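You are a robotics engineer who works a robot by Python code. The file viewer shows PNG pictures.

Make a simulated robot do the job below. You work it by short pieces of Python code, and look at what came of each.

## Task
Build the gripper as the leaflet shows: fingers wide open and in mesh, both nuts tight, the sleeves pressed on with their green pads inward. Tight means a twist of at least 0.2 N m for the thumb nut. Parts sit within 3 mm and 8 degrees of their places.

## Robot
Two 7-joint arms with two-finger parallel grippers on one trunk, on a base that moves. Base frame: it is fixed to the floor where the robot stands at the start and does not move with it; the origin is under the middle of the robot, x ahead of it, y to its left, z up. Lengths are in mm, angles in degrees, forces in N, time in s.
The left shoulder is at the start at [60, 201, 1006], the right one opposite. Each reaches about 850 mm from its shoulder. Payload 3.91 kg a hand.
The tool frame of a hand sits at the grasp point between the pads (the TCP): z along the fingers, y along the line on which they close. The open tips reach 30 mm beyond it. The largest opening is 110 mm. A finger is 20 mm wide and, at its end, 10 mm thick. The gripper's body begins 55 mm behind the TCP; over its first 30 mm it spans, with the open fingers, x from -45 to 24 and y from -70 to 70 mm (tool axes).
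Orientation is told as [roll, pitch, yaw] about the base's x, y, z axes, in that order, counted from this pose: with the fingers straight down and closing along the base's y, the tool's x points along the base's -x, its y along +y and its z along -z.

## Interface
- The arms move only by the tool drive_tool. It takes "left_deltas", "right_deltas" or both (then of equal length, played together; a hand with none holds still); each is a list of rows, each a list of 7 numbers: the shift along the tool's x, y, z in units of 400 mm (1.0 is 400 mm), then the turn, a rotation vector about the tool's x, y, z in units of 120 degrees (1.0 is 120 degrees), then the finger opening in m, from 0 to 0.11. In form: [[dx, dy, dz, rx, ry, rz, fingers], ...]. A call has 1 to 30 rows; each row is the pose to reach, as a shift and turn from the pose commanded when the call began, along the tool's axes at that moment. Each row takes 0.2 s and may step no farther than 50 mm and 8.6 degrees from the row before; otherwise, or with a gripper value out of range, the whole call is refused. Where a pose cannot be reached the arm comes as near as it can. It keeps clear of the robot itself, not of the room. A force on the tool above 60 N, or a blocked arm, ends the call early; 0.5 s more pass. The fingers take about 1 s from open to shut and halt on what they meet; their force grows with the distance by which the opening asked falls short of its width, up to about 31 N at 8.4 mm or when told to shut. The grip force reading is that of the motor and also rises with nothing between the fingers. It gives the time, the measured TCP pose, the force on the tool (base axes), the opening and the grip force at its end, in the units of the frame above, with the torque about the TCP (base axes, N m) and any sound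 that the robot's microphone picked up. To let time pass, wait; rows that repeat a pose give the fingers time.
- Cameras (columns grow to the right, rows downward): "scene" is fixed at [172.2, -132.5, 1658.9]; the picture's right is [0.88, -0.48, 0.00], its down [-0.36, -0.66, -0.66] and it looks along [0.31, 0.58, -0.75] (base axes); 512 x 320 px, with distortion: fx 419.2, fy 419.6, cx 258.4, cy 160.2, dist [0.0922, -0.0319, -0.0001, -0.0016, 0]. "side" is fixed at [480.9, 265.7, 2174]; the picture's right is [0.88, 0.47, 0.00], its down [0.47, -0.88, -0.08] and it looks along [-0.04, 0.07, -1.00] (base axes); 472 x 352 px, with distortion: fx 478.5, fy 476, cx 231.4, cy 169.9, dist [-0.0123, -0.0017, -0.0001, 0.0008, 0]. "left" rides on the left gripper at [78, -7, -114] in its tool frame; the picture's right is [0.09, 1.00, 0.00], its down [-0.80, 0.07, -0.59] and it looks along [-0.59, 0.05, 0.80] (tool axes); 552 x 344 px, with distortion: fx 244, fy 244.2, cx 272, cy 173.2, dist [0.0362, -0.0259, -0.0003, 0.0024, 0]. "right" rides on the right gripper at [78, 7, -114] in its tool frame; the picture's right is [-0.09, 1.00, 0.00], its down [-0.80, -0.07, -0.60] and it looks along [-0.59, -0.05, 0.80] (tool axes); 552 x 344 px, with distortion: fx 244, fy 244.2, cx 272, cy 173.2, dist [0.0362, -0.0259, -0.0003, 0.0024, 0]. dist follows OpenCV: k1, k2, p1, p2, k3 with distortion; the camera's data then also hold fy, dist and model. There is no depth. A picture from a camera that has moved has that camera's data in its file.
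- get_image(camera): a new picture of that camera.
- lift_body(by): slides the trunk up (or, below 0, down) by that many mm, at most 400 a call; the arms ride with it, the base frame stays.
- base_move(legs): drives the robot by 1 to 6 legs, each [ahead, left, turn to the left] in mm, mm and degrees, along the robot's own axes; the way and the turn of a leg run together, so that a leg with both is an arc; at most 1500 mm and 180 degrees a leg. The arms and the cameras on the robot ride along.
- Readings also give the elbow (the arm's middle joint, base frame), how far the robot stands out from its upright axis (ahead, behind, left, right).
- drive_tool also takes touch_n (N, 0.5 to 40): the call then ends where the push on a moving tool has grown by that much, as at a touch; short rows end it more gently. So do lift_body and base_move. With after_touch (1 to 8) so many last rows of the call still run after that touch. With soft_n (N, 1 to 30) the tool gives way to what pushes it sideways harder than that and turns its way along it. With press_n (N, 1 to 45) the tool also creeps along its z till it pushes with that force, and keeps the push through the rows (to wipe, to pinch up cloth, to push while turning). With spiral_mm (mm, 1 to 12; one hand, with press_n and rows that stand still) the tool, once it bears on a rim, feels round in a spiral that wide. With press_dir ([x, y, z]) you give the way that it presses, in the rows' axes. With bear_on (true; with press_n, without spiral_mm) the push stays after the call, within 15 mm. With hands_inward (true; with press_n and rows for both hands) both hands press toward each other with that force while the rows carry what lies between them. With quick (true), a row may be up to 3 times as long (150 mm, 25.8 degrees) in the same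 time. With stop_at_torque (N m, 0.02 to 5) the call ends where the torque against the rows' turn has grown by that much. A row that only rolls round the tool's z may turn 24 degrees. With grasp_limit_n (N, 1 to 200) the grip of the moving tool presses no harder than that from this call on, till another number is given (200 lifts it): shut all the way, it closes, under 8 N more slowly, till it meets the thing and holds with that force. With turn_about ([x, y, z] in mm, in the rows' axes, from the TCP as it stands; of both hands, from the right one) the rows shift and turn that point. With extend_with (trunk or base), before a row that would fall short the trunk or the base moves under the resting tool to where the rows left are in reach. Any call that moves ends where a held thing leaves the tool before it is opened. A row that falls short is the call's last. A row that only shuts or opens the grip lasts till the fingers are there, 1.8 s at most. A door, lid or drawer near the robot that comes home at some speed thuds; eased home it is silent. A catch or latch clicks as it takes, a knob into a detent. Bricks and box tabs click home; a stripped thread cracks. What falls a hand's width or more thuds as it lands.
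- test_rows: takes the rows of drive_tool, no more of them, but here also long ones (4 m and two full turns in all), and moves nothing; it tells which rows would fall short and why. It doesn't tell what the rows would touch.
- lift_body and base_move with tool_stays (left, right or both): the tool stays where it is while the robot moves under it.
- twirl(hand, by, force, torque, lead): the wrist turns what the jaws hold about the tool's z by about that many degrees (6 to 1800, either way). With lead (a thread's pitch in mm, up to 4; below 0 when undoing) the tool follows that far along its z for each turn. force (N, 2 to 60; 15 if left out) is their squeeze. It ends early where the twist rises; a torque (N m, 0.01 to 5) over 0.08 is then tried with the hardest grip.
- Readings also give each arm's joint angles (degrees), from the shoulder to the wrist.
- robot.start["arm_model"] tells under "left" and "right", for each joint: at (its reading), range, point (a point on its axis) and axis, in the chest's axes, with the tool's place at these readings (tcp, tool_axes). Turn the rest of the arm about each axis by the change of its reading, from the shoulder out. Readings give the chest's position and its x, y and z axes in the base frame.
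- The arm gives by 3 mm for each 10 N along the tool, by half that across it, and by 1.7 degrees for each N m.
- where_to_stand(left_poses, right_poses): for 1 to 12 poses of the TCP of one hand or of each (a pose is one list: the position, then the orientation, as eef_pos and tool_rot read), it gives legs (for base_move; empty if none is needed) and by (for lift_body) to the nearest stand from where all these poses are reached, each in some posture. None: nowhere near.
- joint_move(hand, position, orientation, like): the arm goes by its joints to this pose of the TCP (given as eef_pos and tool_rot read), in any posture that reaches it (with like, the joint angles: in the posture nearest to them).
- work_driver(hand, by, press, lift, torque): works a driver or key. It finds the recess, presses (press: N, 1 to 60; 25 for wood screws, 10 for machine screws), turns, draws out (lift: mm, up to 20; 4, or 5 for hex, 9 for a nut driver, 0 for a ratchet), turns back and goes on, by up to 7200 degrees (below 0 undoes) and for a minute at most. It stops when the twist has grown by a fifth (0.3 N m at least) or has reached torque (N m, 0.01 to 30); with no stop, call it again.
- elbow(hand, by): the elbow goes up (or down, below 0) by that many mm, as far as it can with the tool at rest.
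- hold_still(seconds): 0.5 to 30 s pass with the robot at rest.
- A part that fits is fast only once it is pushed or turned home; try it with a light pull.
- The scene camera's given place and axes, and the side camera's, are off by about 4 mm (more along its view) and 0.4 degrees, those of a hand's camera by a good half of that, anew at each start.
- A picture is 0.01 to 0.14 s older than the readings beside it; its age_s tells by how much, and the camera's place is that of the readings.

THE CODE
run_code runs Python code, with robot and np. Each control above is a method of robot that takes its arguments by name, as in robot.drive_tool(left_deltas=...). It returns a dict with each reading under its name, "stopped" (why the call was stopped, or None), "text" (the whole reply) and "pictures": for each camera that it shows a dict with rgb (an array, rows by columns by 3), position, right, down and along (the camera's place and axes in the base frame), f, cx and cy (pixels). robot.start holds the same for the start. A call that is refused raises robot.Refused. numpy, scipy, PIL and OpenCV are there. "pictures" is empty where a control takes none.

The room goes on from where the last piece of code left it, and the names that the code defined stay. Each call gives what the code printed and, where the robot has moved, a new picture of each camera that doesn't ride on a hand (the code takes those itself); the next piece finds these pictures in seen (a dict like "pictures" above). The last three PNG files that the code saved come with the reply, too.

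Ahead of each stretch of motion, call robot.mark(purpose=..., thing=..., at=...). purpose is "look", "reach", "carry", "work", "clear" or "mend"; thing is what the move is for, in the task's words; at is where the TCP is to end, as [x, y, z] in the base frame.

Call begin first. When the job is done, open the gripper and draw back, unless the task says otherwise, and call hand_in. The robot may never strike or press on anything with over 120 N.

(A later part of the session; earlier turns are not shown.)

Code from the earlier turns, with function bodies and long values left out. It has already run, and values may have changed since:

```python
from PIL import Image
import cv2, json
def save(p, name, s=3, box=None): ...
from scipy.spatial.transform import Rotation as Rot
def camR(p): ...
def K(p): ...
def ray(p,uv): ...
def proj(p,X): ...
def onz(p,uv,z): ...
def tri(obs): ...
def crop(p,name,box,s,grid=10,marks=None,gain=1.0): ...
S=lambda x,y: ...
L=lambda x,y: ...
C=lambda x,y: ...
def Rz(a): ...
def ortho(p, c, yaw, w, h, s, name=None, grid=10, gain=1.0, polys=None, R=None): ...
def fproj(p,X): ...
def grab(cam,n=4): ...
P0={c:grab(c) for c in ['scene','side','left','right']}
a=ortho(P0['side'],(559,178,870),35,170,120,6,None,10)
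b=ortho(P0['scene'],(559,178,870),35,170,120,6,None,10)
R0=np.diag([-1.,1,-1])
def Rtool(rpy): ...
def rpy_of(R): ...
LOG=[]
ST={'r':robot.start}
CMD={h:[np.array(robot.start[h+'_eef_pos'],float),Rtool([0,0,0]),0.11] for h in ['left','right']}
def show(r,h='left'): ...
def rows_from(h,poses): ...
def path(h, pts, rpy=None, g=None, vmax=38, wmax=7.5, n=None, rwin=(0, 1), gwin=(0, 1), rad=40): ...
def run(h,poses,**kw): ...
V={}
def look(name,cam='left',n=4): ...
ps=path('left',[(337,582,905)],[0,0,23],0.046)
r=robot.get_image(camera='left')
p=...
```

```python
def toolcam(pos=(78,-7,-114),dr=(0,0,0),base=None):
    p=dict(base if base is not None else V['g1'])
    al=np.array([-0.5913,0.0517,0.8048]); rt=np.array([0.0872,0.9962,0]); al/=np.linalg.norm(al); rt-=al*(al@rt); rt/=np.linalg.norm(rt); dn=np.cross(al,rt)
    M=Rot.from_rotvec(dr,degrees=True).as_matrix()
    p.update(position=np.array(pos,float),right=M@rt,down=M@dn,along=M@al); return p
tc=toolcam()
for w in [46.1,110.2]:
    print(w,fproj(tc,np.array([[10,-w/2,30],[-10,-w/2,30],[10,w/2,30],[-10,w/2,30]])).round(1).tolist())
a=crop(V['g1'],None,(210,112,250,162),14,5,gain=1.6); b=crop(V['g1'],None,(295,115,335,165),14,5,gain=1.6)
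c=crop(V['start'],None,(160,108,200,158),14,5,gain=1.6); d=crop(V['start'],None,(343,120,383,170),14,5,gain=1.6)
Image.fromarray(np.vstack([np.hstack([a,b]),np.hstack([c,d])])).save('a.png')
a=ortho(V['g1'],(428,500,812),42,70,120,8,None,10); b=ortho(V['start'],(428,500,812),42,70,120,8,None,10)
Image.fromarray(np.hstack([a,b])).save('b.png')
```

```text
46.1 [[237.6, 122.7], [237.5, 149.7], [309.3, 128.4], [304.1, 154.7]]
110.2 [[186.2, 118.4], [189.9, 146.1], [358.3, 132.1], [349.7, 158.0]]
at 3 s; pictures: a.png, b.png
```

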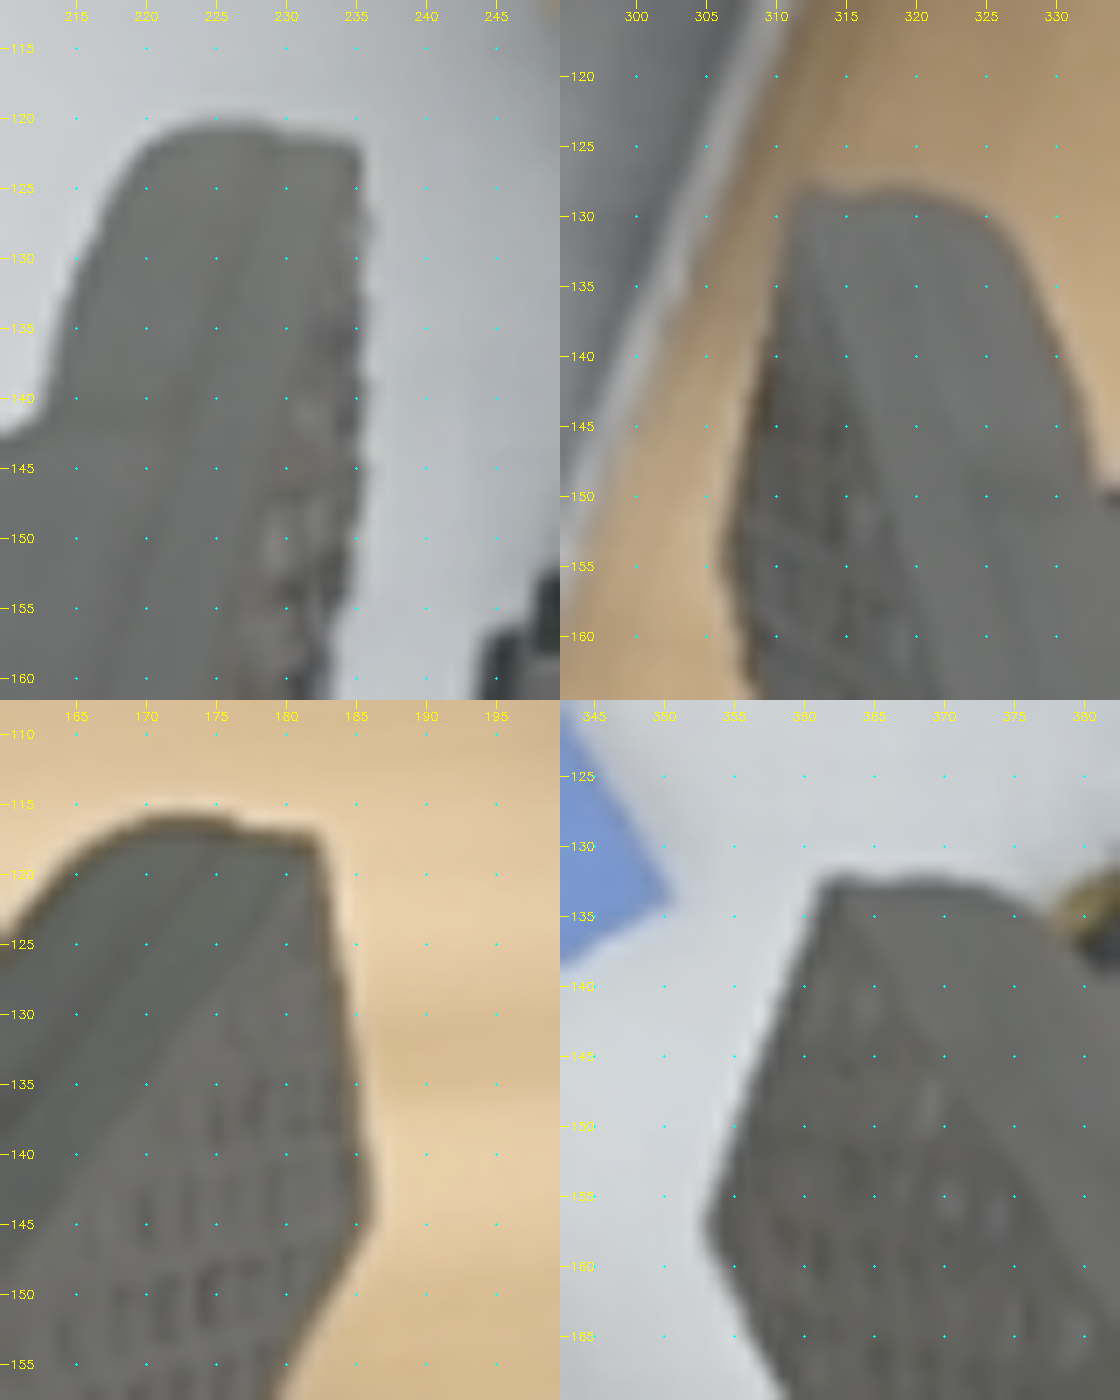

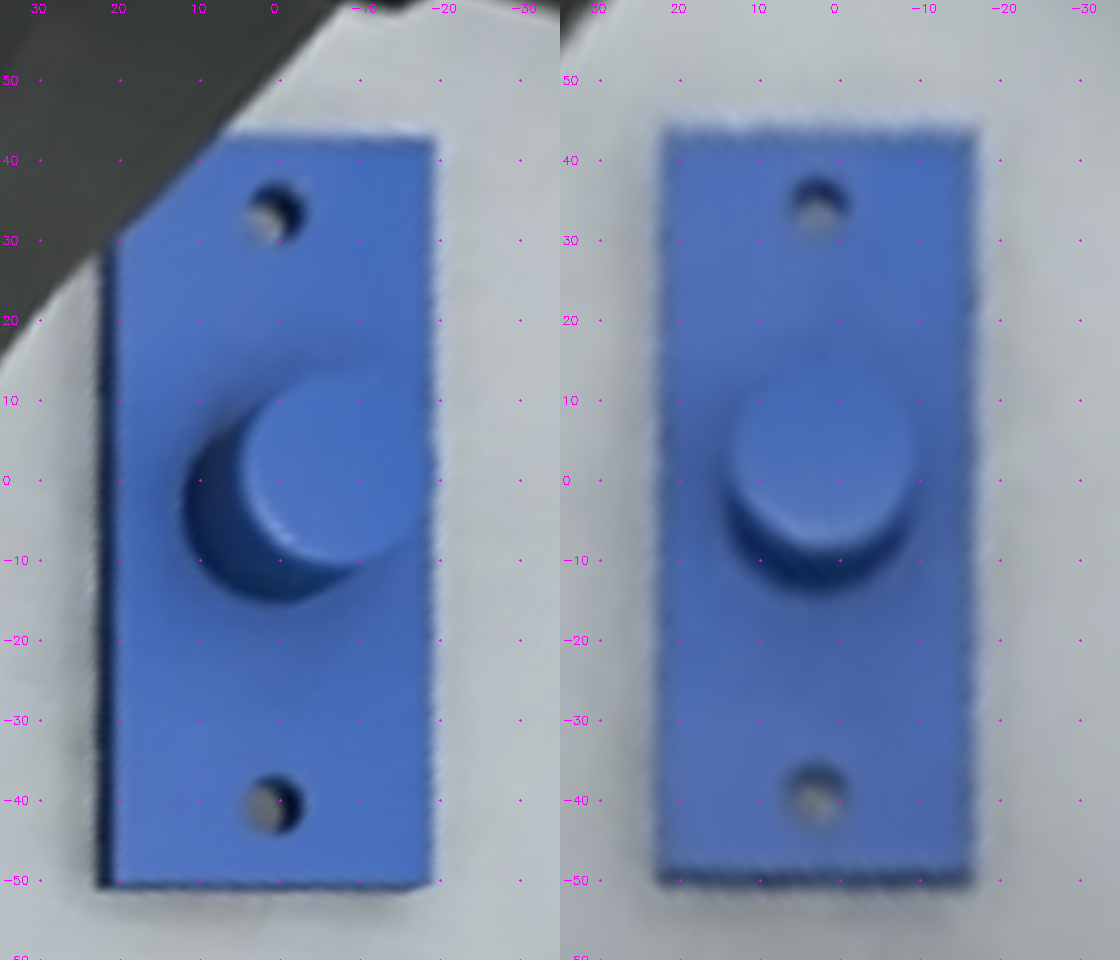

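```python
from scipy.ndimage import map_coordinates, gaussian_filter
X={};PRI={}
def par(n,v,s=None,reset=True):
    if reset or n not in X: X[n]=float(v)
    PRI[n]=(float(v),s)          # s None: free, 0: fixed
NOM=toolcam(); NOMR=camR(NOM); NOMP=np.array([78.,-7,-114])
def circ(c,r,n=32): a=np.arange(n)*2*np.pi/n; return np.stack([c[0]+r*np.cos(a),c[1]+r*np.sin(a)],-1)
def rect(x0,x1,y0,y1): return np.array([[x0,y0],[x1,y0],[x1,y1],[x0,y1]],float)
D6=['x','y','z','a','b','c']
def add_view(n,sp=0.7,sr=0.08):
    p=V[n]; Rc=camR(p).T@NOMR; pc=p['position']-Rc@NOMP
    rd=p.get('read') or robot.start
    Rr=Rtool(rd['left_tool_rot']); pr=np.array(rd['left_eef_pos'])
    p['T0']=((pc+pr)/2,Rot.from_matrix([Rc,Rr]).mean().as_matrix()); p['w']=rd['left_gripper_width']; p['hand']=True
    for k in D6: par(n+'.'+k,0,sp if k in 'xyz' else sr)
    print(n,'tcp',p['T0'][0],'rpy',rpy_of(p['T0'][1]),'cam-read',pc-pr)
def add_fixed(n):
    V[n]['hand']=False
def toolpose(n,x=None):
    x=x or X; p0,R=V[n]['T0']
    return p0+np.array([x[n+'.'+k] for k in 'xyz']),Rot.from_rotvec([x[n+'.'+k] for k in 'abc'],degrees=True).as_matrix()@R
def handeye(x=None):
    x=x or X
    return NOMP+np.array([x['he.'+k] for k in 'xyz']), NOMR@Rot.from_rotvec([x['he.'+k] for k in 'abc'],degrees=True).as_matrix().T
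def cam(n,x=None,tool=False):
    x=x or X; p=dict(V[n])
    if p['hand']:
        hp,hR=handeye(x)
        if tool: pos,Rc=hp,hR
        else: tp,tR=toolpose(n,x); pos=tp+tR@hp; Rc=hR@tR.T
    else:
        f=p['fx']; pos=p['position']+np.array([x[f+'.'+k] for k in 'xyz']); Rc=camR(p)@Rot.from_rotvec([x[f+'.'+k] for k in 'abc'],degrees=True).as_matrix().T
    p.update(position=pos,right=Rc[0],down=Rc[1],along=Rc[2]); return p
for k in D6: par('he.'+k,0,2.5 if k in 'xyz' else 0.25)
# shapes: list of (polygon, z0, z1, flags)  flags: t top edges, b bottom edges, v upright edges, s smooth silhouettes, o occludes
def sh_gear(x):
    pts=[]
    for k in range(16):
        a=k*np.pi/8; u=np.array([np.cos(a),np.sin(a)]); v=np.array([-u[1],u[0]])
        for r,w in [(x['gear_rr'],-x['gear_wr']),(x['gear_rt'],-x['gear_wt']),(x['gear_rt'],x['gear_wt']),(x['gear_rr'],x['gear_wr'])]: pts.append(u*r+v*w)
    h=x['gear_sq']
    return [(np.array(pts),0,x['gear_h'],'to'),(rect(-h,h,-h,h),0,x['gear_h']+.01,'t')]
for k,v,s in [('gear_rr',14,1),('gear_rt',18,1),('gear_wr',2.2,.5),('gear_wt',.6,.4),('gear_sq',4,.5),('gear_h',10,2)]: par(k,v,s)
def sh_cover(x):
    l,w,h=x['cov_l'],x['cov_w'],x['cov_h']
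    return [(rect(-l,l,-w,w),0,h,'tbo'),(circ((x['stud_x'],0),x['cov_hr'],16),0,h+.01,'t'),(circ((-x['stud_x'],0),x['cov_hr'],16),0,h+.01,'t'),(circ((0,0),x['cov_kr']),h,h+x['cov_kh'],'tbo')]
for k,v,s in [('cov_l',47,2),('cov_w',20,1),('cov_h',3,1),('stud_x',37,1),('cov_hr',3.7,.5),('cov_kr',11.5,1),('cov_kh',12,3)]: par(k,v,s)
def sh_finger(x):
    # origin under the post's middle; rack runs to -y along the -x side
    a,b,c,d,h=x['fin_xo'],x['fin_xi'],x['fin_yb'],x['fin_yf'],x['fin_h']
    L,xr,xt=x['fin_L'],x['fin_xr'],x['fin_xt']
    pts=[(-a,-L),(-xr,-L)]
    for k in range(NT-1,-1,-1):
        y=-(x['fin_t0']+k*x['fin_p'])
        pts+=[(-xr,y-x['fin_wr']),(-xt,y-x['fin_wt']),(-xt,y+x['fin_wt']),(-xr,y+x['fin_wr'])]
    pts+=[(-xr,-d),(b,-d),(b,c),(-a,c)]
    return [(np.array(pts,float),0,h,'tBo'),(rect(-x['fin_px'],x['fin_px'],-x['fin_py'],x['fin_py']),h,x['fin_H'],'tbvo')]
NT=9
OBJ={}
def add_obj(n,shape,pose,sig=(None,None,None,0,0,None),held=False,zname=None):
    OBJ[n]={'shape':shape,'held':held,'zname':zname}
    for k,v,s in zip(D6,pose,sig): par(n+'.'+k,v,s)
def objpose(n,x=None):
    x=x or X; o=OBJ[n]; t=np.array([x[n+'.'+k] for k in 'xyz'])
    if o['zname']: t[2]+=x[o['zname']]
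    R=Rot.from_euler('xyz',[x[n+'.'+k] for k in 'abc'],degrees=True).as_matrix()
    if o['held']: return R0@t,R0@R     # held: given in an upright frame at the TCP (x away from the camera, z up)
    if o.get('parent'):
        tp,Rp=objpose(o['parent'],x); return tp+Rp@t,Rp@R
    return t,R
def inpoly(P,poly):
    x,y=P[...,0,None],P[...,1,None]; a=poly; b=np.roll(poly,-1,0)
    c=((a[:,1]>y)!=(b[:,1]>y))&(x<(b[:,0]-a[:,0])*(y-a[:,1])/(b[:,1]-a[:,1]+1e-12)+a[:,0])
    return c.sum(-1)%2==1
def blocked(Pts,C,prisms,eps=0.4):
    out=np.zeros(len(Pts),bool); d=C-Pts; Ln=np.linalg.norm(d,axis=1); d=d/Ln[:,None]
    for poly,z0,z1,fl in prisms:
        if 'o' not in fl: continue
        dz=np.where(abs(d[:,2])<1e-6,1e-6,d[:,2]); ta=(z0-Pts[:,2])/dz; tb=(z1-0.02-Pts[:,2])/dz
        t0=np.maximum(np.minimum(ta,tb),eps); t1=np.minimum(np.maximum(ta,tb),Ln); ok=t1>t0
        if not ok.any(): continue
        T=t0[ok,None]+(t1-t0)[ok,None]*np.linspace(0,1,30)
        Q=Pts[ok,None,:2]+T[...,None]*d[ok,None,:2]
        out[np.where(ok)[0][inpoly(Q,poly).any(1)]]=True
    return out
def segs(prisms):
    A=[];B=[]
    for poly,z0,z1,fl in prisms:
        n=len(poly); nx=np.roll(poly,-1,0); f=lambda q,z:np.c_[q,np.full(len(q),z)]
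        if 't' in fl: A.append(f(poly,z1));B.append(f(nx,z1))
        if 'b' in fl: A.append(f(poly,z0));B.append(f(nx,z0))
        if 'B' in fl: idx=[0,n-4,n-3,n-2,n-1]; A.append(f(poly[idx],z0));B.append(f(nx[idx],z0))
        if 'v' in fl: A.append(f(poly,z0));B.append(f(poly,z1))
    return np.vstack(A),np.vstack(B)
def fingers(w):
    o=[]
    for s in (1,-1):
        o.append((rect(-11,11,s*(w/2+.5),s*(w/2+13)),5,31,'o')); o.append((rect(-12,12,s*(w/2+.5),s*(w/2+21)),-60,13,'o'))
    return o
def world(n,o,x=None):
    t,R=objpose(o,x)
    if OBJ[o]['held']: tp,tR=toolpose(n,x); return tp+tR@t,tR@R
    return t,R
def samples(n,o,others=(),step=1.5):
    c=cam(n); t,R=world(n,o); pr=OBJ[o]['shape'](X); A,B=segs(pr)
    a=fproj(c,A@R.T+t); b=fproj(c,B@R.T+t); ln=np.linalg.norm(a-b,axis=1); I=[];T=[]
    for i,l in enumerate(ln):
        if l<0.8 or l>2000: continue
        m=max(1,int((l-1.5)/step)); I+=[i]*m; T+=list(0.5+(np.arange(m)-(m-1)/2)*step/l)
    I=np.array(I);T=np.array(T); Pl=A[I]+(B[I]-A[I])*T[:,None]; Pw=Pl@R.T+t
    ok=~blocked(Pl,R.T@(c['position']-t),pr)
    for q in others:
        if q==o: continue
        t2,R2=world(n,q); ok&=~blocked((Pw-t2)@R2,R2.T@(c['position']-t2),OBJ[q]['shape'](X))
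    uv=fproj(c,Pw); H,W=c['rgb'].shape[:2]
    ok&=(uv[:,0]>4)&(uv[:,0]<W-5)&(uv[:,1]>4)&(uv[:,1]<H-5)
    if c['hand']:
        tp,tR=toolpose(n); ok&=~blocked((Pw-tp)@tR,handeye()[0],fingers(c['w']))
        ok&=uv[:,1]<192+(uv[:,0]-100)*0.064
    for box in c.get('skip',[]): ok&=~((uv[:,0]>box[0])&(uv[:,0]<box[2])&(uv[:,1]>box[1])&(uv[:,1]<box[3]))
    tg=fproj(c,Pw+((B-A)[I]@R.T)*0.01)-uv; tg/=np.linalg.norm(tg,axis=1)[:,None]
    return I[ok],T[ok],uv[ok],np.c_[-tg[:,1],tg[:,0]][ok]
class Rec(dict):
    def __init__(s,d): super().__init__(d); s.used=set()
    def __getitem__(s,k): s.used.add(k); return dict.__getitem__(s,k)
FAC={}
def measure(n,o,others=(),rng=2.0,thr=7,sig=0.5):
    I,T,uv,nr=samples(n,o,others); im=V[n]['rgb']; s=np.arange(-rng-.75,rng+.76,.25)
    Q=uv[:,None,:]+s[None,:,None]*nr[:,None,:]
    if 'spl' not in V[n]:
        from scipy.ndimage import spline_filter
        V[n]['spl']=[spline_filter(im[...,k],3) for k in range(3)]
    pf=np.stack([map_coordinates(V[n]['spl'][k],[Q[...,1],Q[...,0]],order=3,prefilter=False,mode='nearest') for k in range(3)],-1)
    g=np.linalg.norm(pf[:,4:]-pf[:,:-4],axis=-1)/np.sqrt(3); sg=s[2:-2]
    pk=(g[:,1:-1]>=g[:,:-2])&(g[:,1:-1]>g[:,2:]); sc=np.where(pk,g[:,1:-1]*np.exp(-(sg[1:-1]/(0.8*rng))**2),0)
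    j=sc.argmax(1)+1; i=np.arange(len(j)); ok=(sc.max(1)>0)&(g[i,j]>thr)
    den=g[i,j-1]-2*g[i,j]+g[i,j+1]; off=sg[j]+0.25*0.5*(g[i,j-1]-g[i,j+1])/np.where(den<-1e-9,den,-1e-9)
    m=(uv+off[:,None]*nr)[ok]; I,T,nr=I[ok],T[ok],nr[ok]; wt=np.clip(g[i,j][ok]/25,0.4,1)/sig
    def f(x):
        A,B=segs(OBJ[o]['shape'](x)); t,R=objpose(o,x); c=cam(n,x,tool=OBJ[o]['held'])
        return ((fproj(c,(A[I]+(B[I]-A[I])*T[:,None])@R.T+t)-m)*nr).sum(1)*wt
    FAC[(n,o)]=f; V[n].setdefault('m',{})[o]=m
def solve(keys=None,free=None,it=5,verbose=False):
    keys=list(FAC) if keys is None else keys; used={}
    for k in keys: r=Rec(X); FAC[k](r); used[k]=[u for u in r.used if PRI[u][1]!=0 and (free is None or free(u))]
    names=sorted(set(sum(used.values(),[]))); ix={u:i for i,u in enumerate(names)}
    for _ in range(it):
        Hs=np.zeros((len(names),)*2); gr=np.zeros(len(names))
        for k in keys:
            r=FAC[k](X); w=1/(1+(r/0.8)**2) if k[0]!='pt' else np.ones(len(r)); J=[]
            for u in used[k]:
                x=dict(X); x[u]+=1e-3; J.append((FAC[k](x)-r)/1e-3)
            if not J or len(r)==0: continue
            J=np.array(J).T; id_=[ix[u] for u in used[k]]
            Hs[np.ix_(id_,id_)]+=J.T@(J*w[:,None]); gr[id_]+=J.T@(r*w)
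        for u in names:
            v,s=PRI[u]; s=s or 50; Hs[ix[u],ix[u]]+=1/s**2; gr[ix[u]]+=(X[u]-v)/s**2
        d=-np.linalg.solve(Hs,gr)
        for u in names: X[u]+=d[ix[u]]
        if abs(d).max()<0.005: break
    global SD; SD=dict(zip(names,np.sqrt(np.diag(np.linalg.inv(Hs)))))
    if verbose: print({k:(len(FAC[k](X)),round(float(np.median(abs(FAC[k](X))))*.5,2)) for k in keys if len(FAC[k](X))})
def pp(*pre):
    for q in pre: print('  '.join('%s=%.2f(%.2f)'%(k,X[k],SD.get(k,0)) for k in X if k.startswith(q)))
def overlay(n,objs,name=None,s=8,box=None,gain=1.3):
    U=[samples(n,o,objs,step=0.5)[2] for o in objs]; U=np.vstack(U); H,W=V[n]['rgb'].shape[:2]
    if box is None: box=(max(0,int(U[:,0].min())-8),max(0,int(U[:,1].min())-8),min(W,int(U[:,0].max())+9),min(H,int(U[:,1].max())+9))
    c=crop(V[n],None,box,s,grid=0,gain=gain)
    for u,v in U: cv2.circle(c,(int(round((u-box[0]+.5)*s-.5)),int(round((v-box[1]+.5)*s-.5))),1,(0,255,0),-1)
    if name: Image.fromarray(c).save(name)
    return c
def tile(ims,name,ax=1):
    m=max(i.shape[1-ax] for i in ims)
    Image.fromarray(np.concatenate([np.pad(i,((0,m-i.shape[0]),(0,4),(0,0))) if ax==1 else np.pad(i,((0,4),(0,m-i.shape[1]),(0,0))) for i in ims],ax)).save(name)
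V['start']['read']={k:v for k,v in robot.start.items() if k!='pictures'}
add_view('start'); add_view('g1')
# fingertip corners
par('tip_z',30,1.0); par('tip_x',10,0.5); par('tip_w',0.3,0.3)
tips=[(46.1,1,-1,235.4,121.3),(46.1,1,1,311.0,127.6),(46.1,-1,1,306.2,154.3),(110.2,1,-1,182.4,117.0),(110.2,-1,-1,186.3,144.5),(110.2,1,1,361.1,131.9),(110.2,-1,1,352.7,157.2)]
def ftip(x):
    c=cam('g1',x,tool=True); Pq=np.array([[sx*x['tip_x'],sy*(w/2+x['tip_w']),x['tip_z']] for w,sx,sy,_,_ in tips])
    return (fproj(c,Pq)-np.array([t[3:] for t in tips])).ravel()/0.4
FAC[('pt','tips')]=ftip
solve(); pp('he.','tip_'); print(ftip(X)*.4)
par('tray_z',809,None)
ortho(cam('start'),(380,400,819),33,110,70,10,'a.png',10)
ortho(cam('start'),(525,395,819),88,110,70,10,'b.png',10)
ortho(cam('g1'),(525,395,819),88,110,70,10,'c.png',10)
```

```text
start tcp [ 343.89  404.07 1071.52] rpy [-0.04  0.03 -0.  ] cam-read [-1.22 -0.07 -0.36]
g1 tcp [335.37 579.34 906.87] rpy [ 0.03  0.32 23.1 ] cam-read [ 0.54 -1.93  0.35]
he.x=-2.58(0.68)  he.y=0.27(0.67)  he.z=2.99(1.12)  he.a=0.03(0.20)  he.b=-0.00(0.24)  he.c=-0.12(0.14)
tip_z=29.52(0.93)  tip_x=9.67(0.12)  tip_w=0.64(0.20)
[-0.06  0.19  0.08  0.11 -0.45 -0.4   0.15 -0.03  0.07  0.14  0.29 -0.23
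 -0.13  0.22]
at 3 s; pictures: a.png, b.png, c.png
```

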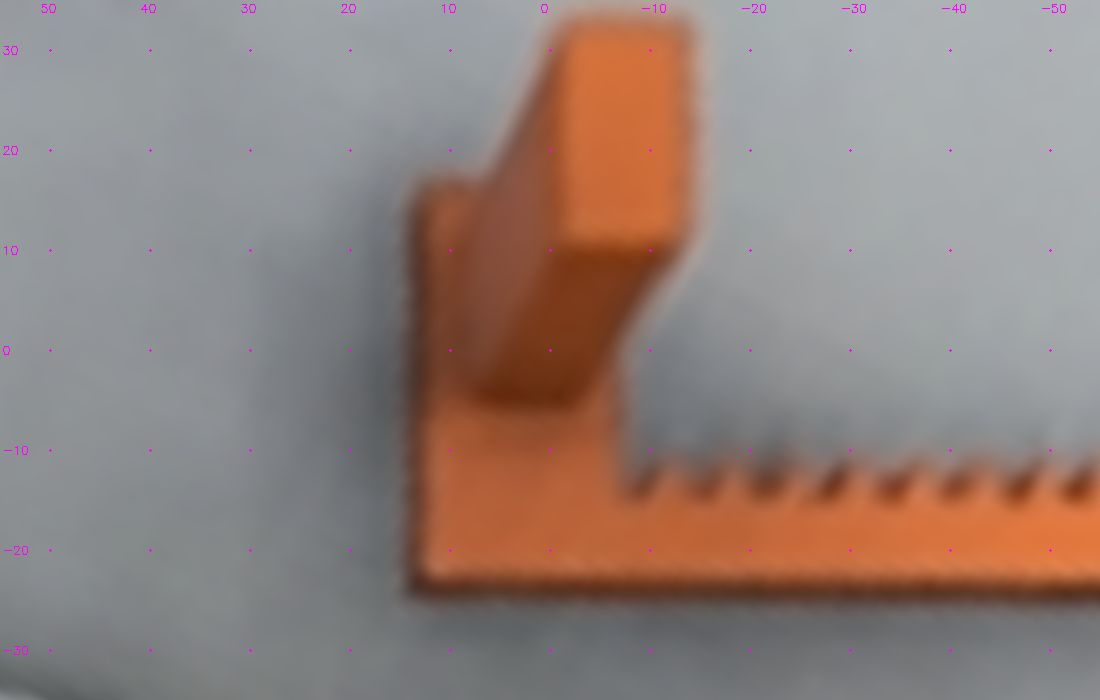

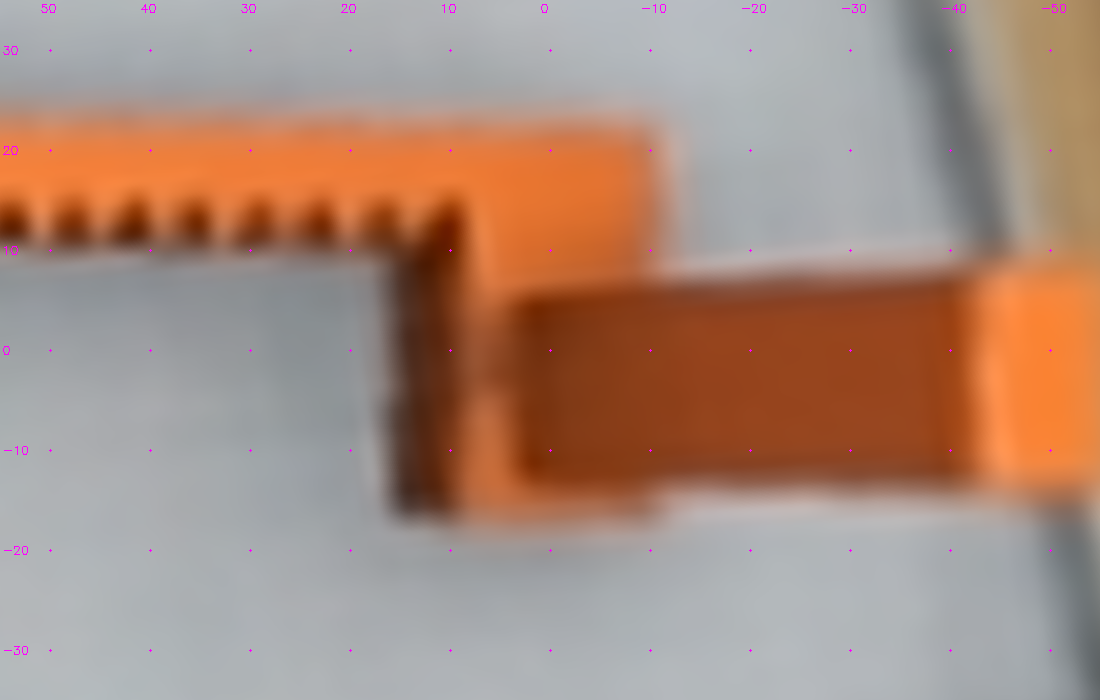

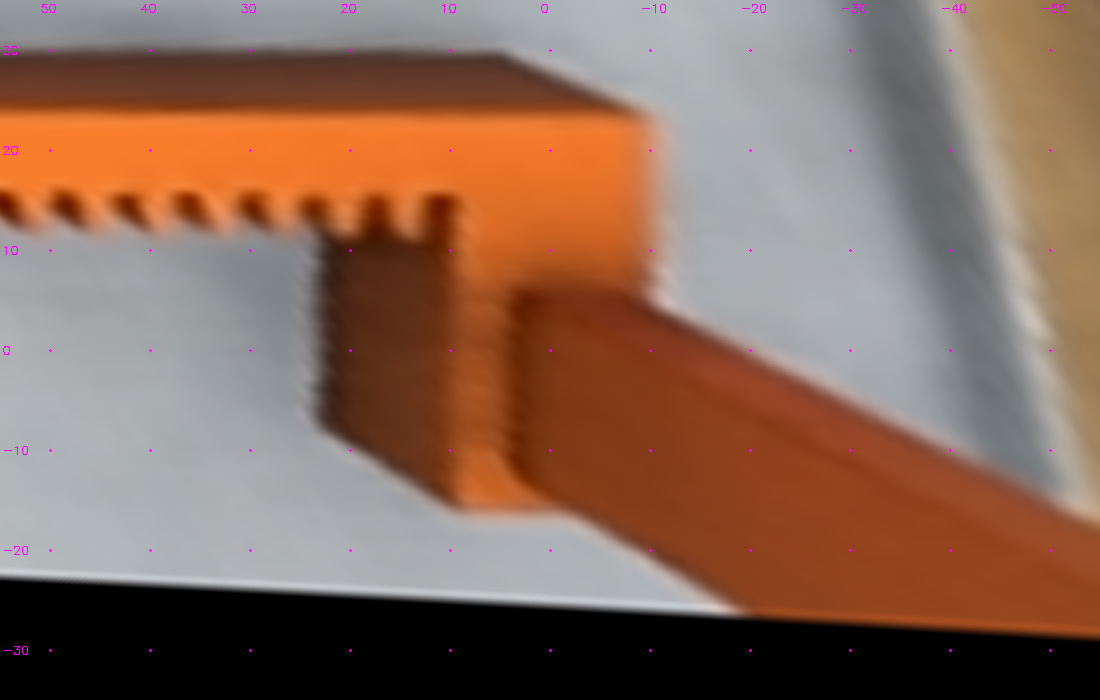

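```python
for k,v,s in [('fin_xo',26.5,2),('fin_xi',13,2),('fin_yb',10,1.5),('fin_yf',10,1.5),('fin_h',10,2),('fin_L',68,4),('fin_xr',18.5,1),('fin_xt',14.5,1),('fin_t0',14.3,1.5),('fin_p',2*np.pi,0.05),('fin_wr',2.2,.5),('fin_wt',.7,.4),('fin_px',10,1),('fin_py',6,1),('fin_H',62,4)]: par(k,v,s)
par('tray_z',809,None)
SG=(None,None,0,0,0,None)
c=onz(cam('g1'),(269.3,107),819); add_obj('gear',sh_gear,[c[0],c[1],0,0,0,13],SG,zname='tray_z')
c=(onz(cam('g1'),L(338,272),812)+onz(cam('g1'),L(436,437),812))/2; add_obj('cov',sh_cover,[c[0],c[1],0,0,0,42],SG,zname='tray_z')
c=np.array([380,400,0])+Rz(33)@[3.7,2.8,0]; add_obj('f1',sh_finger,[c[0],c[1],0,0,0,33],SG,zname='tray_z')
c=np.array([525,395,0])+Rz(88)@[-3.2,-1,0]; add_obj('f2',sh_finger,[c[0],c[1],0,0,0,268],SG,zname='tray_z')
objs=['gear','cov','f1','f2']
for rng in [3,2,1.5,1.2]:
    for n in ['start','g1']:
        for o in objs: measure(n,o,objs,rng)
    solve()
solve(verbose=True); pp('he.','tip_','tray','gear','cov','stud','fin','f1','f2','g1','start')
overlay('g1',objs,'a.png',5); overlay('start',objs,'b.png',7)
```

```text
{('pt', 'tips'): (14, 0.2), ('start', 'gear'): (71, 0.13), ('start', 'cov'): (212, 0.1), ('start', 'f1'): (203, 0.12), ('start', 'f2'): (135, 0.12), ('g1', 'gear'): (116, 0.07), ('g1', 'cov'): (257, 0.1), ('g1', 'f1'): (224, 0.1), ('g1', 'f2'): (203, 0.11)}
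he.x=-2.28(0.44)  he.y=0.24(0.34)  he.z=3.11(1.09)  he.a=0.03(0.09)  he.b=-0.13(0.11)  he.c=-0.15(0.12)
tip_z=29.50(0.93)  tip_x=9.68(0.12)  tip_w=0.64(0.20)
tray_z=806.42(1.77)
gear_rr=13.41(0.14)  gear_rt=17.88(0.15)  gear_wr=2.08(0.19)  gear_wt=0.80(0.18)  gear_sq=4.14(0.09)  gear_h=10.14(0.63)  gear.x=339.42(0.81)  gear.y=578.63(0.78)  gear.z=0.00(0.00)  gear.a=0.00(0.00)  gear.b=0.00(0.00)  gear.c=14.28(0.24)
cov_l=46.98(0.23)  cov_w=19.91(0.10)  cov_h=3.69(0.17)  cov_hr=3.78(0.11)  cov_kr=11.50(0.10)  cov_kh=11.94(0.23)  cov.x=426.50(1.00)  cov.y=500.68(0.61)  cov.z=0.00(0.00)  cov.a=0.00(0.00)  cov.b=0.00(0.00)  cov.c=41.93(0.16)
stud_x=36.65(0.22)
fin_xo=26.39(0.13)  fin_xi=13.74(0.12)  fin_yb=10.18(0.12)  fin_yf=10.11(0.14)  fin_h=11.48(0.10)  fin_L=69.77(0.37)  fin_xr=18.39(0.15)  fin_xt=14.41(0.19)  fin_t0=15.05(0.20)  fin_p=6.26(0.03)  fin_wr=2.20(0.26)  fin_wt=0.77(0.26)  fin_px=9.80(0.06)  fin_py=5.19(0.10)  fin_H=68.70(0.53)
f1.x=382.04(0.86)  f1.y=404.16(0.62)  f1.z=0.00(0.00)  f1.a=0.00(0.00)  f1.b=0.00(0.00)  f1.c=32.89(0.18)
f2.x=527.74(1.38)  f2.y=391.37(0.77)  f2.z=0.00(0.00)  f2.a=0.00(0.00)  f2.b=0.00(0.00)  f2.c=267.73(0.17)
g1.x=0.44(0.56)  g1.y=0.06(0.61)  g1.z=-0.03(0.62)  g1.a=-0.03(0.07)  g1.b=0.04(0.07)  g1.c=-0.02(0.06)
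start.x=-0.44(0.56)  start.y=-0.06(0.61)  start.z=0.03(0.62)  start.a=0.01(0.07)  start.b=-0.06(0.07)  start.c=0.04(0.06)
at 3 s; pictures: a.png, b.png
```

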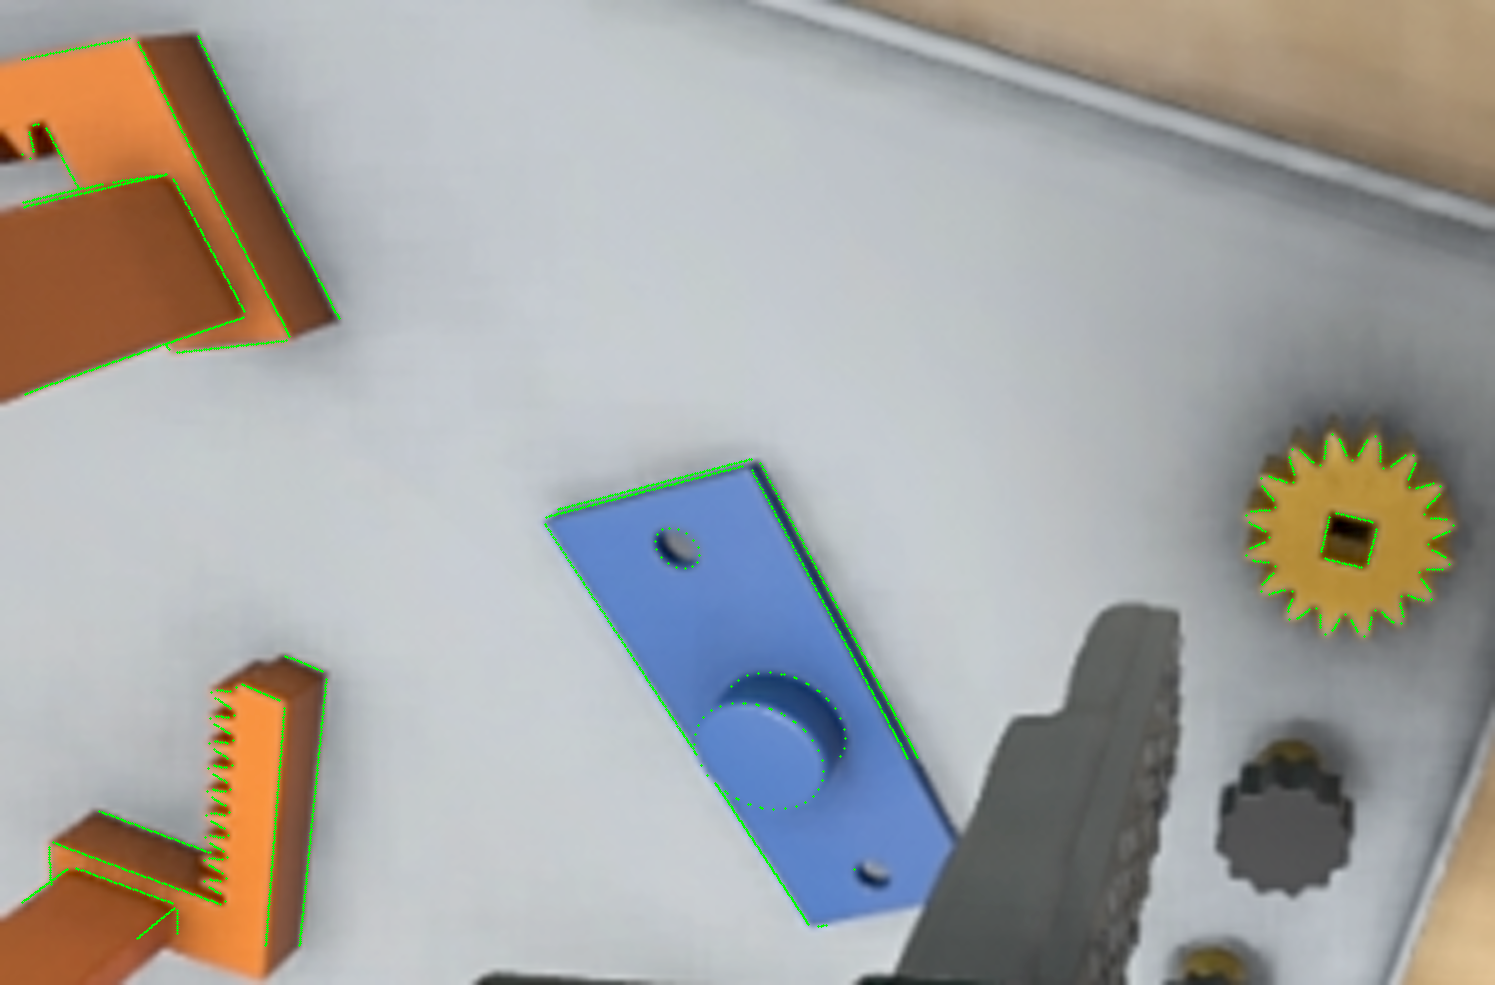

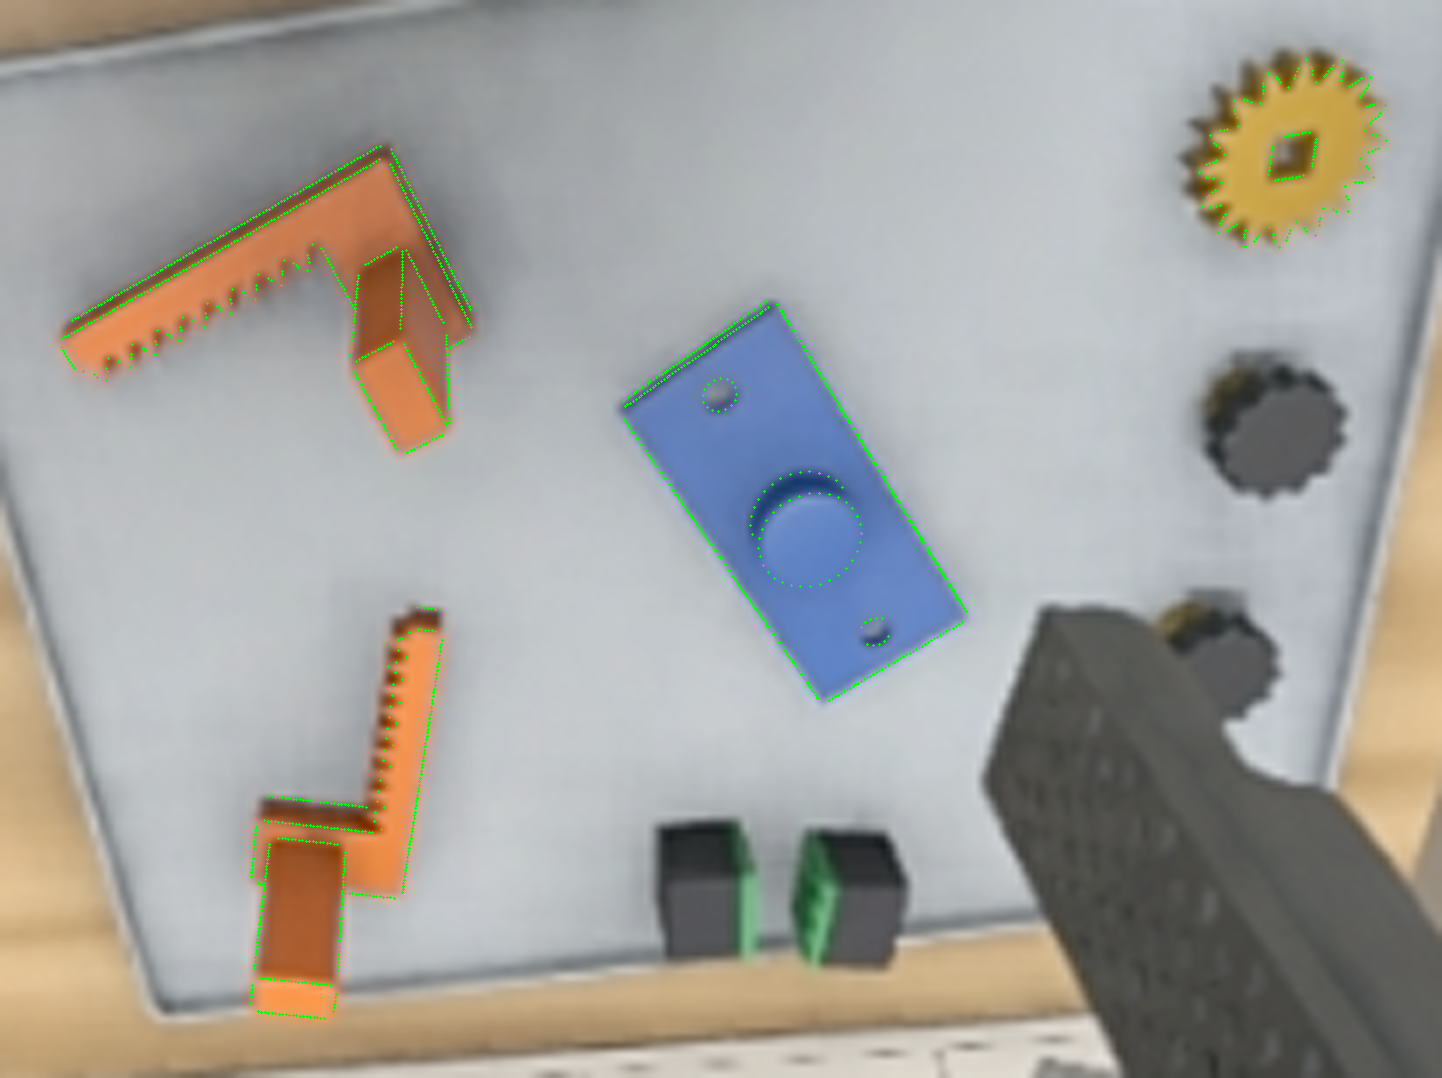

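```python
g=np.array([X['gear.x'],X['gear.y'],0])
ims=[]
for n in ['g1','start']:
    ims.append(ortho(cam(n),g+[0,0,X['tray_z']],14,110,120,6,None,10,gain=1.3))
tile(ims,'a.png')
ims=[]
for n in ['g1','start']:
    ims.append(ortho(cam(n),g+[0,0,X['tray_z']+7],14,110,120,6,None,10,gain=1.3))
tile(ims,'b.png')
```

```text
at 3 s; pictures: a.png, b.png
```

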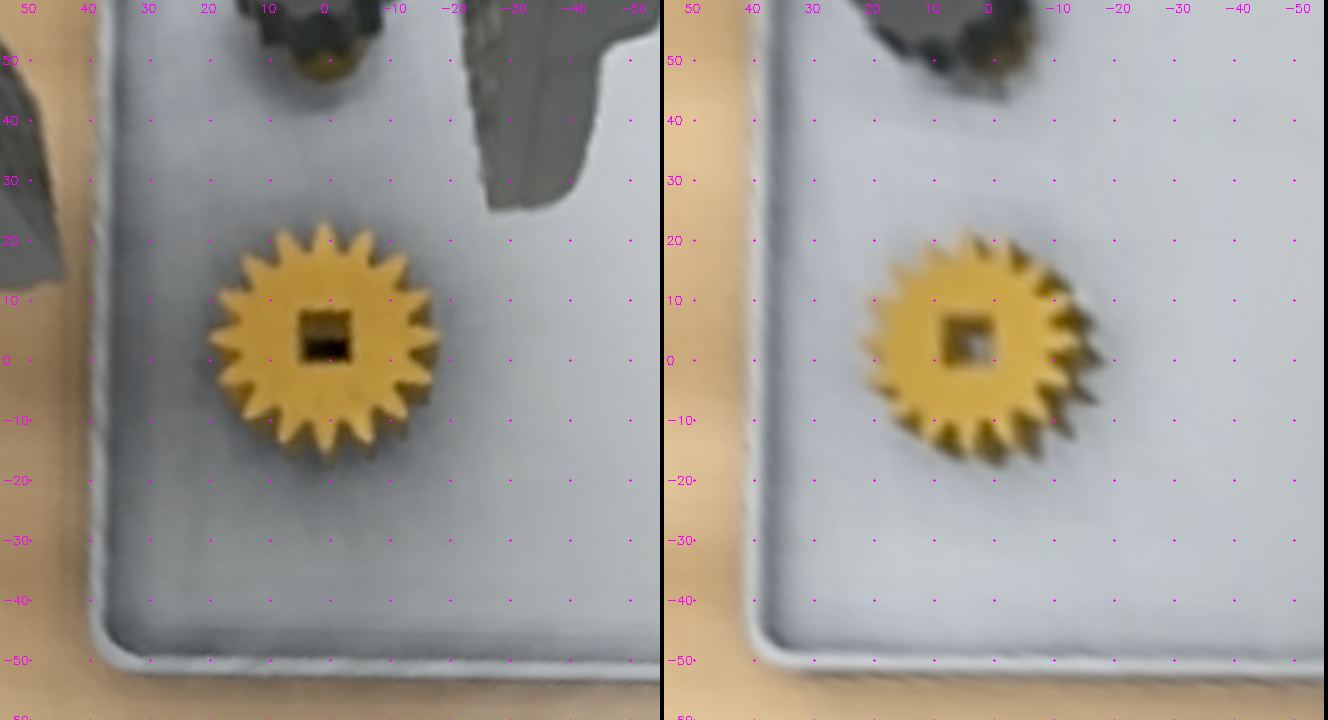

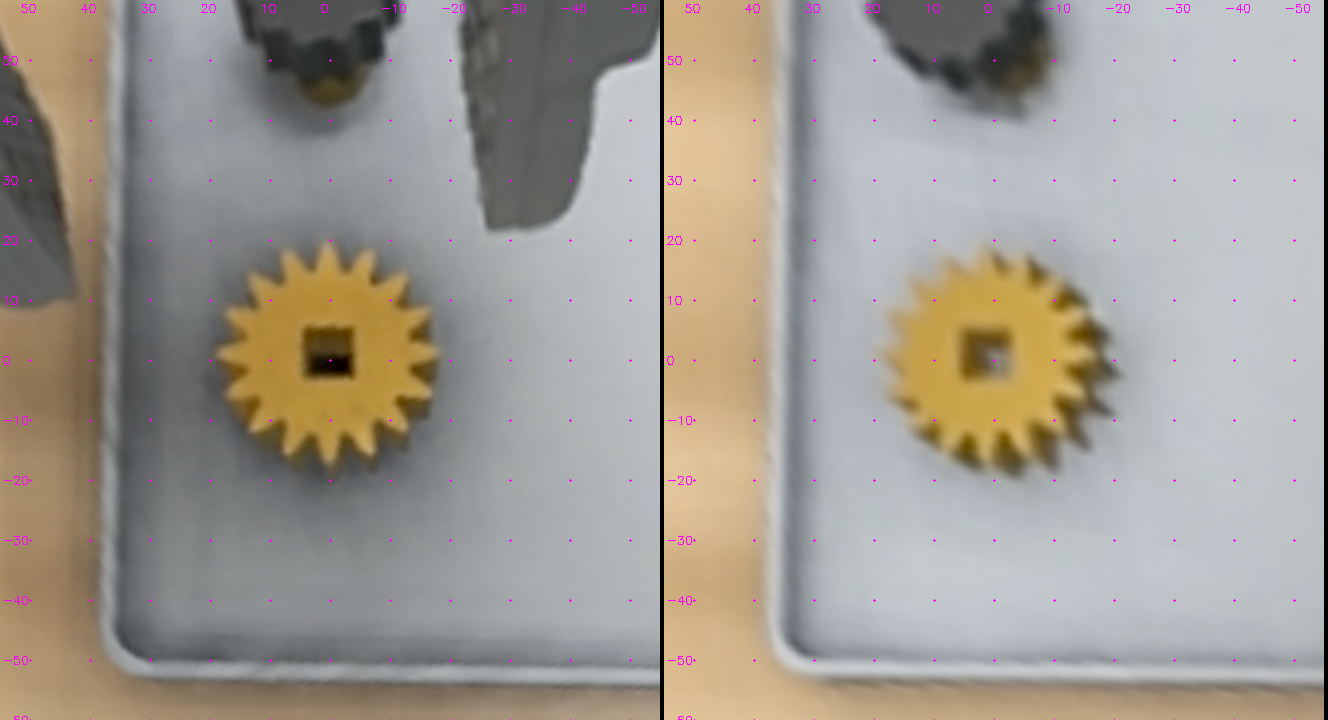

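```python
def aim(n,pos,rpy=None,R=None,h='left'):
    tp,tR=toolpose(n); c=V[n]['cmd']; Rg=Rtool(rpy) if R is None else R
    return c[0]+np.array(pos)-tp, rpy_of(Rg@tR.T@c[1])
def refit(n,objs,others=None,rngs=(3,2,1.2),local=None):
    others=others or objs
    for rng in rngs:
        for o in objs: measure(n,o,others,rng)
        solve([(n,o) for o in objs],free=local or (lambda u:u.startswith(n+'.')))
def rel(n,o):
    tp,tR=toolpose(n); t,R=world(n,o); U=tR@R0
    return U.T@(t-tp), Rot.from_matrix(U.T@R).as_euler('xyz',degrees=True)
tg=[X['gear.x'],X['gear.y'],X['tray_z']+10+4+30]
p,e=aim('g1',tg,[0,0,X['gear.c']+11.25]); print(p,e)
robot.mark(purpose='reach',thing='gear',at=[round(tg[0]),round(tg[1]),839])
run('left',path('left',[p],e,0.0415,n=5))
look('g2'); add_view('g2'); refit('g2',objs)
solve(verbose=True); pp('he.','tray','gear','g2'); print(rel('g2','gear'))
overlay('g2',objs,'a.png',3,box=(0,0,552,240))
```

```text
[340.61 581.24 848.58] [-0.01 -0.37 25.45]
t 4.9 stop: None | pos [338.4, 581.6, 848.6] rot [-0.3, -0.4, 25.2] F [1.0, 0.6, 0.2] T [0.01, 0.04, 0.04] w 41.9 gf 0.0 
   q [40.8, 27.2, -14.3, 87.2, -6.6, 50.1, -24.0] cmd [340.61 581.24 848.58] [-0.01 -0.37 25.45]
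g2 cam in cmd frame [  79.73   -5.74 -115.43] axes [[0.0842, 0.9964, 0.0035], [-0.8015, 0.0698, -0.594], [-0.5921, 0.0472, 0.8045]]
g2 tcp [338.63 581.36 849.32] rpy [-0.25 -0.41 25.24] cam-read [ 0.46 -0.48  1.44]
{('pt', 'tips'): (14, 0.2), ('start', 'gear'): (71, 0.13), ('start', 'cov'): (212, 0.1), ('start', 'f1'): (203, 0.11), ('start', 'f2'): (135, 0.11), ('g1', 'gear'): (116, 0.07), ('g1', 'cov'): (257, 0.08), ('g1', 'f1'): (224, 0.09), ('g1', 'f2'): (203, 0.11), ('g2', 'gear'): (148, 0.08), ('g2', 'cov'): (286, 0.06), ('g2', 'f2'): (20, 0.03)}
he.x=-2.11(0.42)  he.y=0.10(0.30)  he.z=3.17(1.08)  he.a=-0.01(0.08)  he.b=-0.19(0.10)  he.c=-0.16(0.11)
tray_z=805.59(1.49)
gear_rr=13.45(0.11)  gear_rt=18.05(0.13)  gear_wr=2.06(0.12)  gear_wt=0.80(0.11)  gear_sq=4.20(0.06)  gear_h=10.02(0.52)  gear.x=340.02(0.68)  gear.y=579.45(0.59)  gear.z=0.00(0.00)  gear.a=0.00(0.00)  gear.b=0.00(0.00)  gear.c=14.28(0.17)
g2.x=-0.37(0.45)  g2.y=-0.64(0.46)  g2.z=0.00(0.52)  g2.a=-0.02(0.07)  g2.b=-0.00(0.07)  g2.c=-0.02(0.06)
(array([  0.75,  -1.69, -43.75]), array([  0.19,   0.44, -10.94]))
at 5 s; pictures: scene, side, a.png
```

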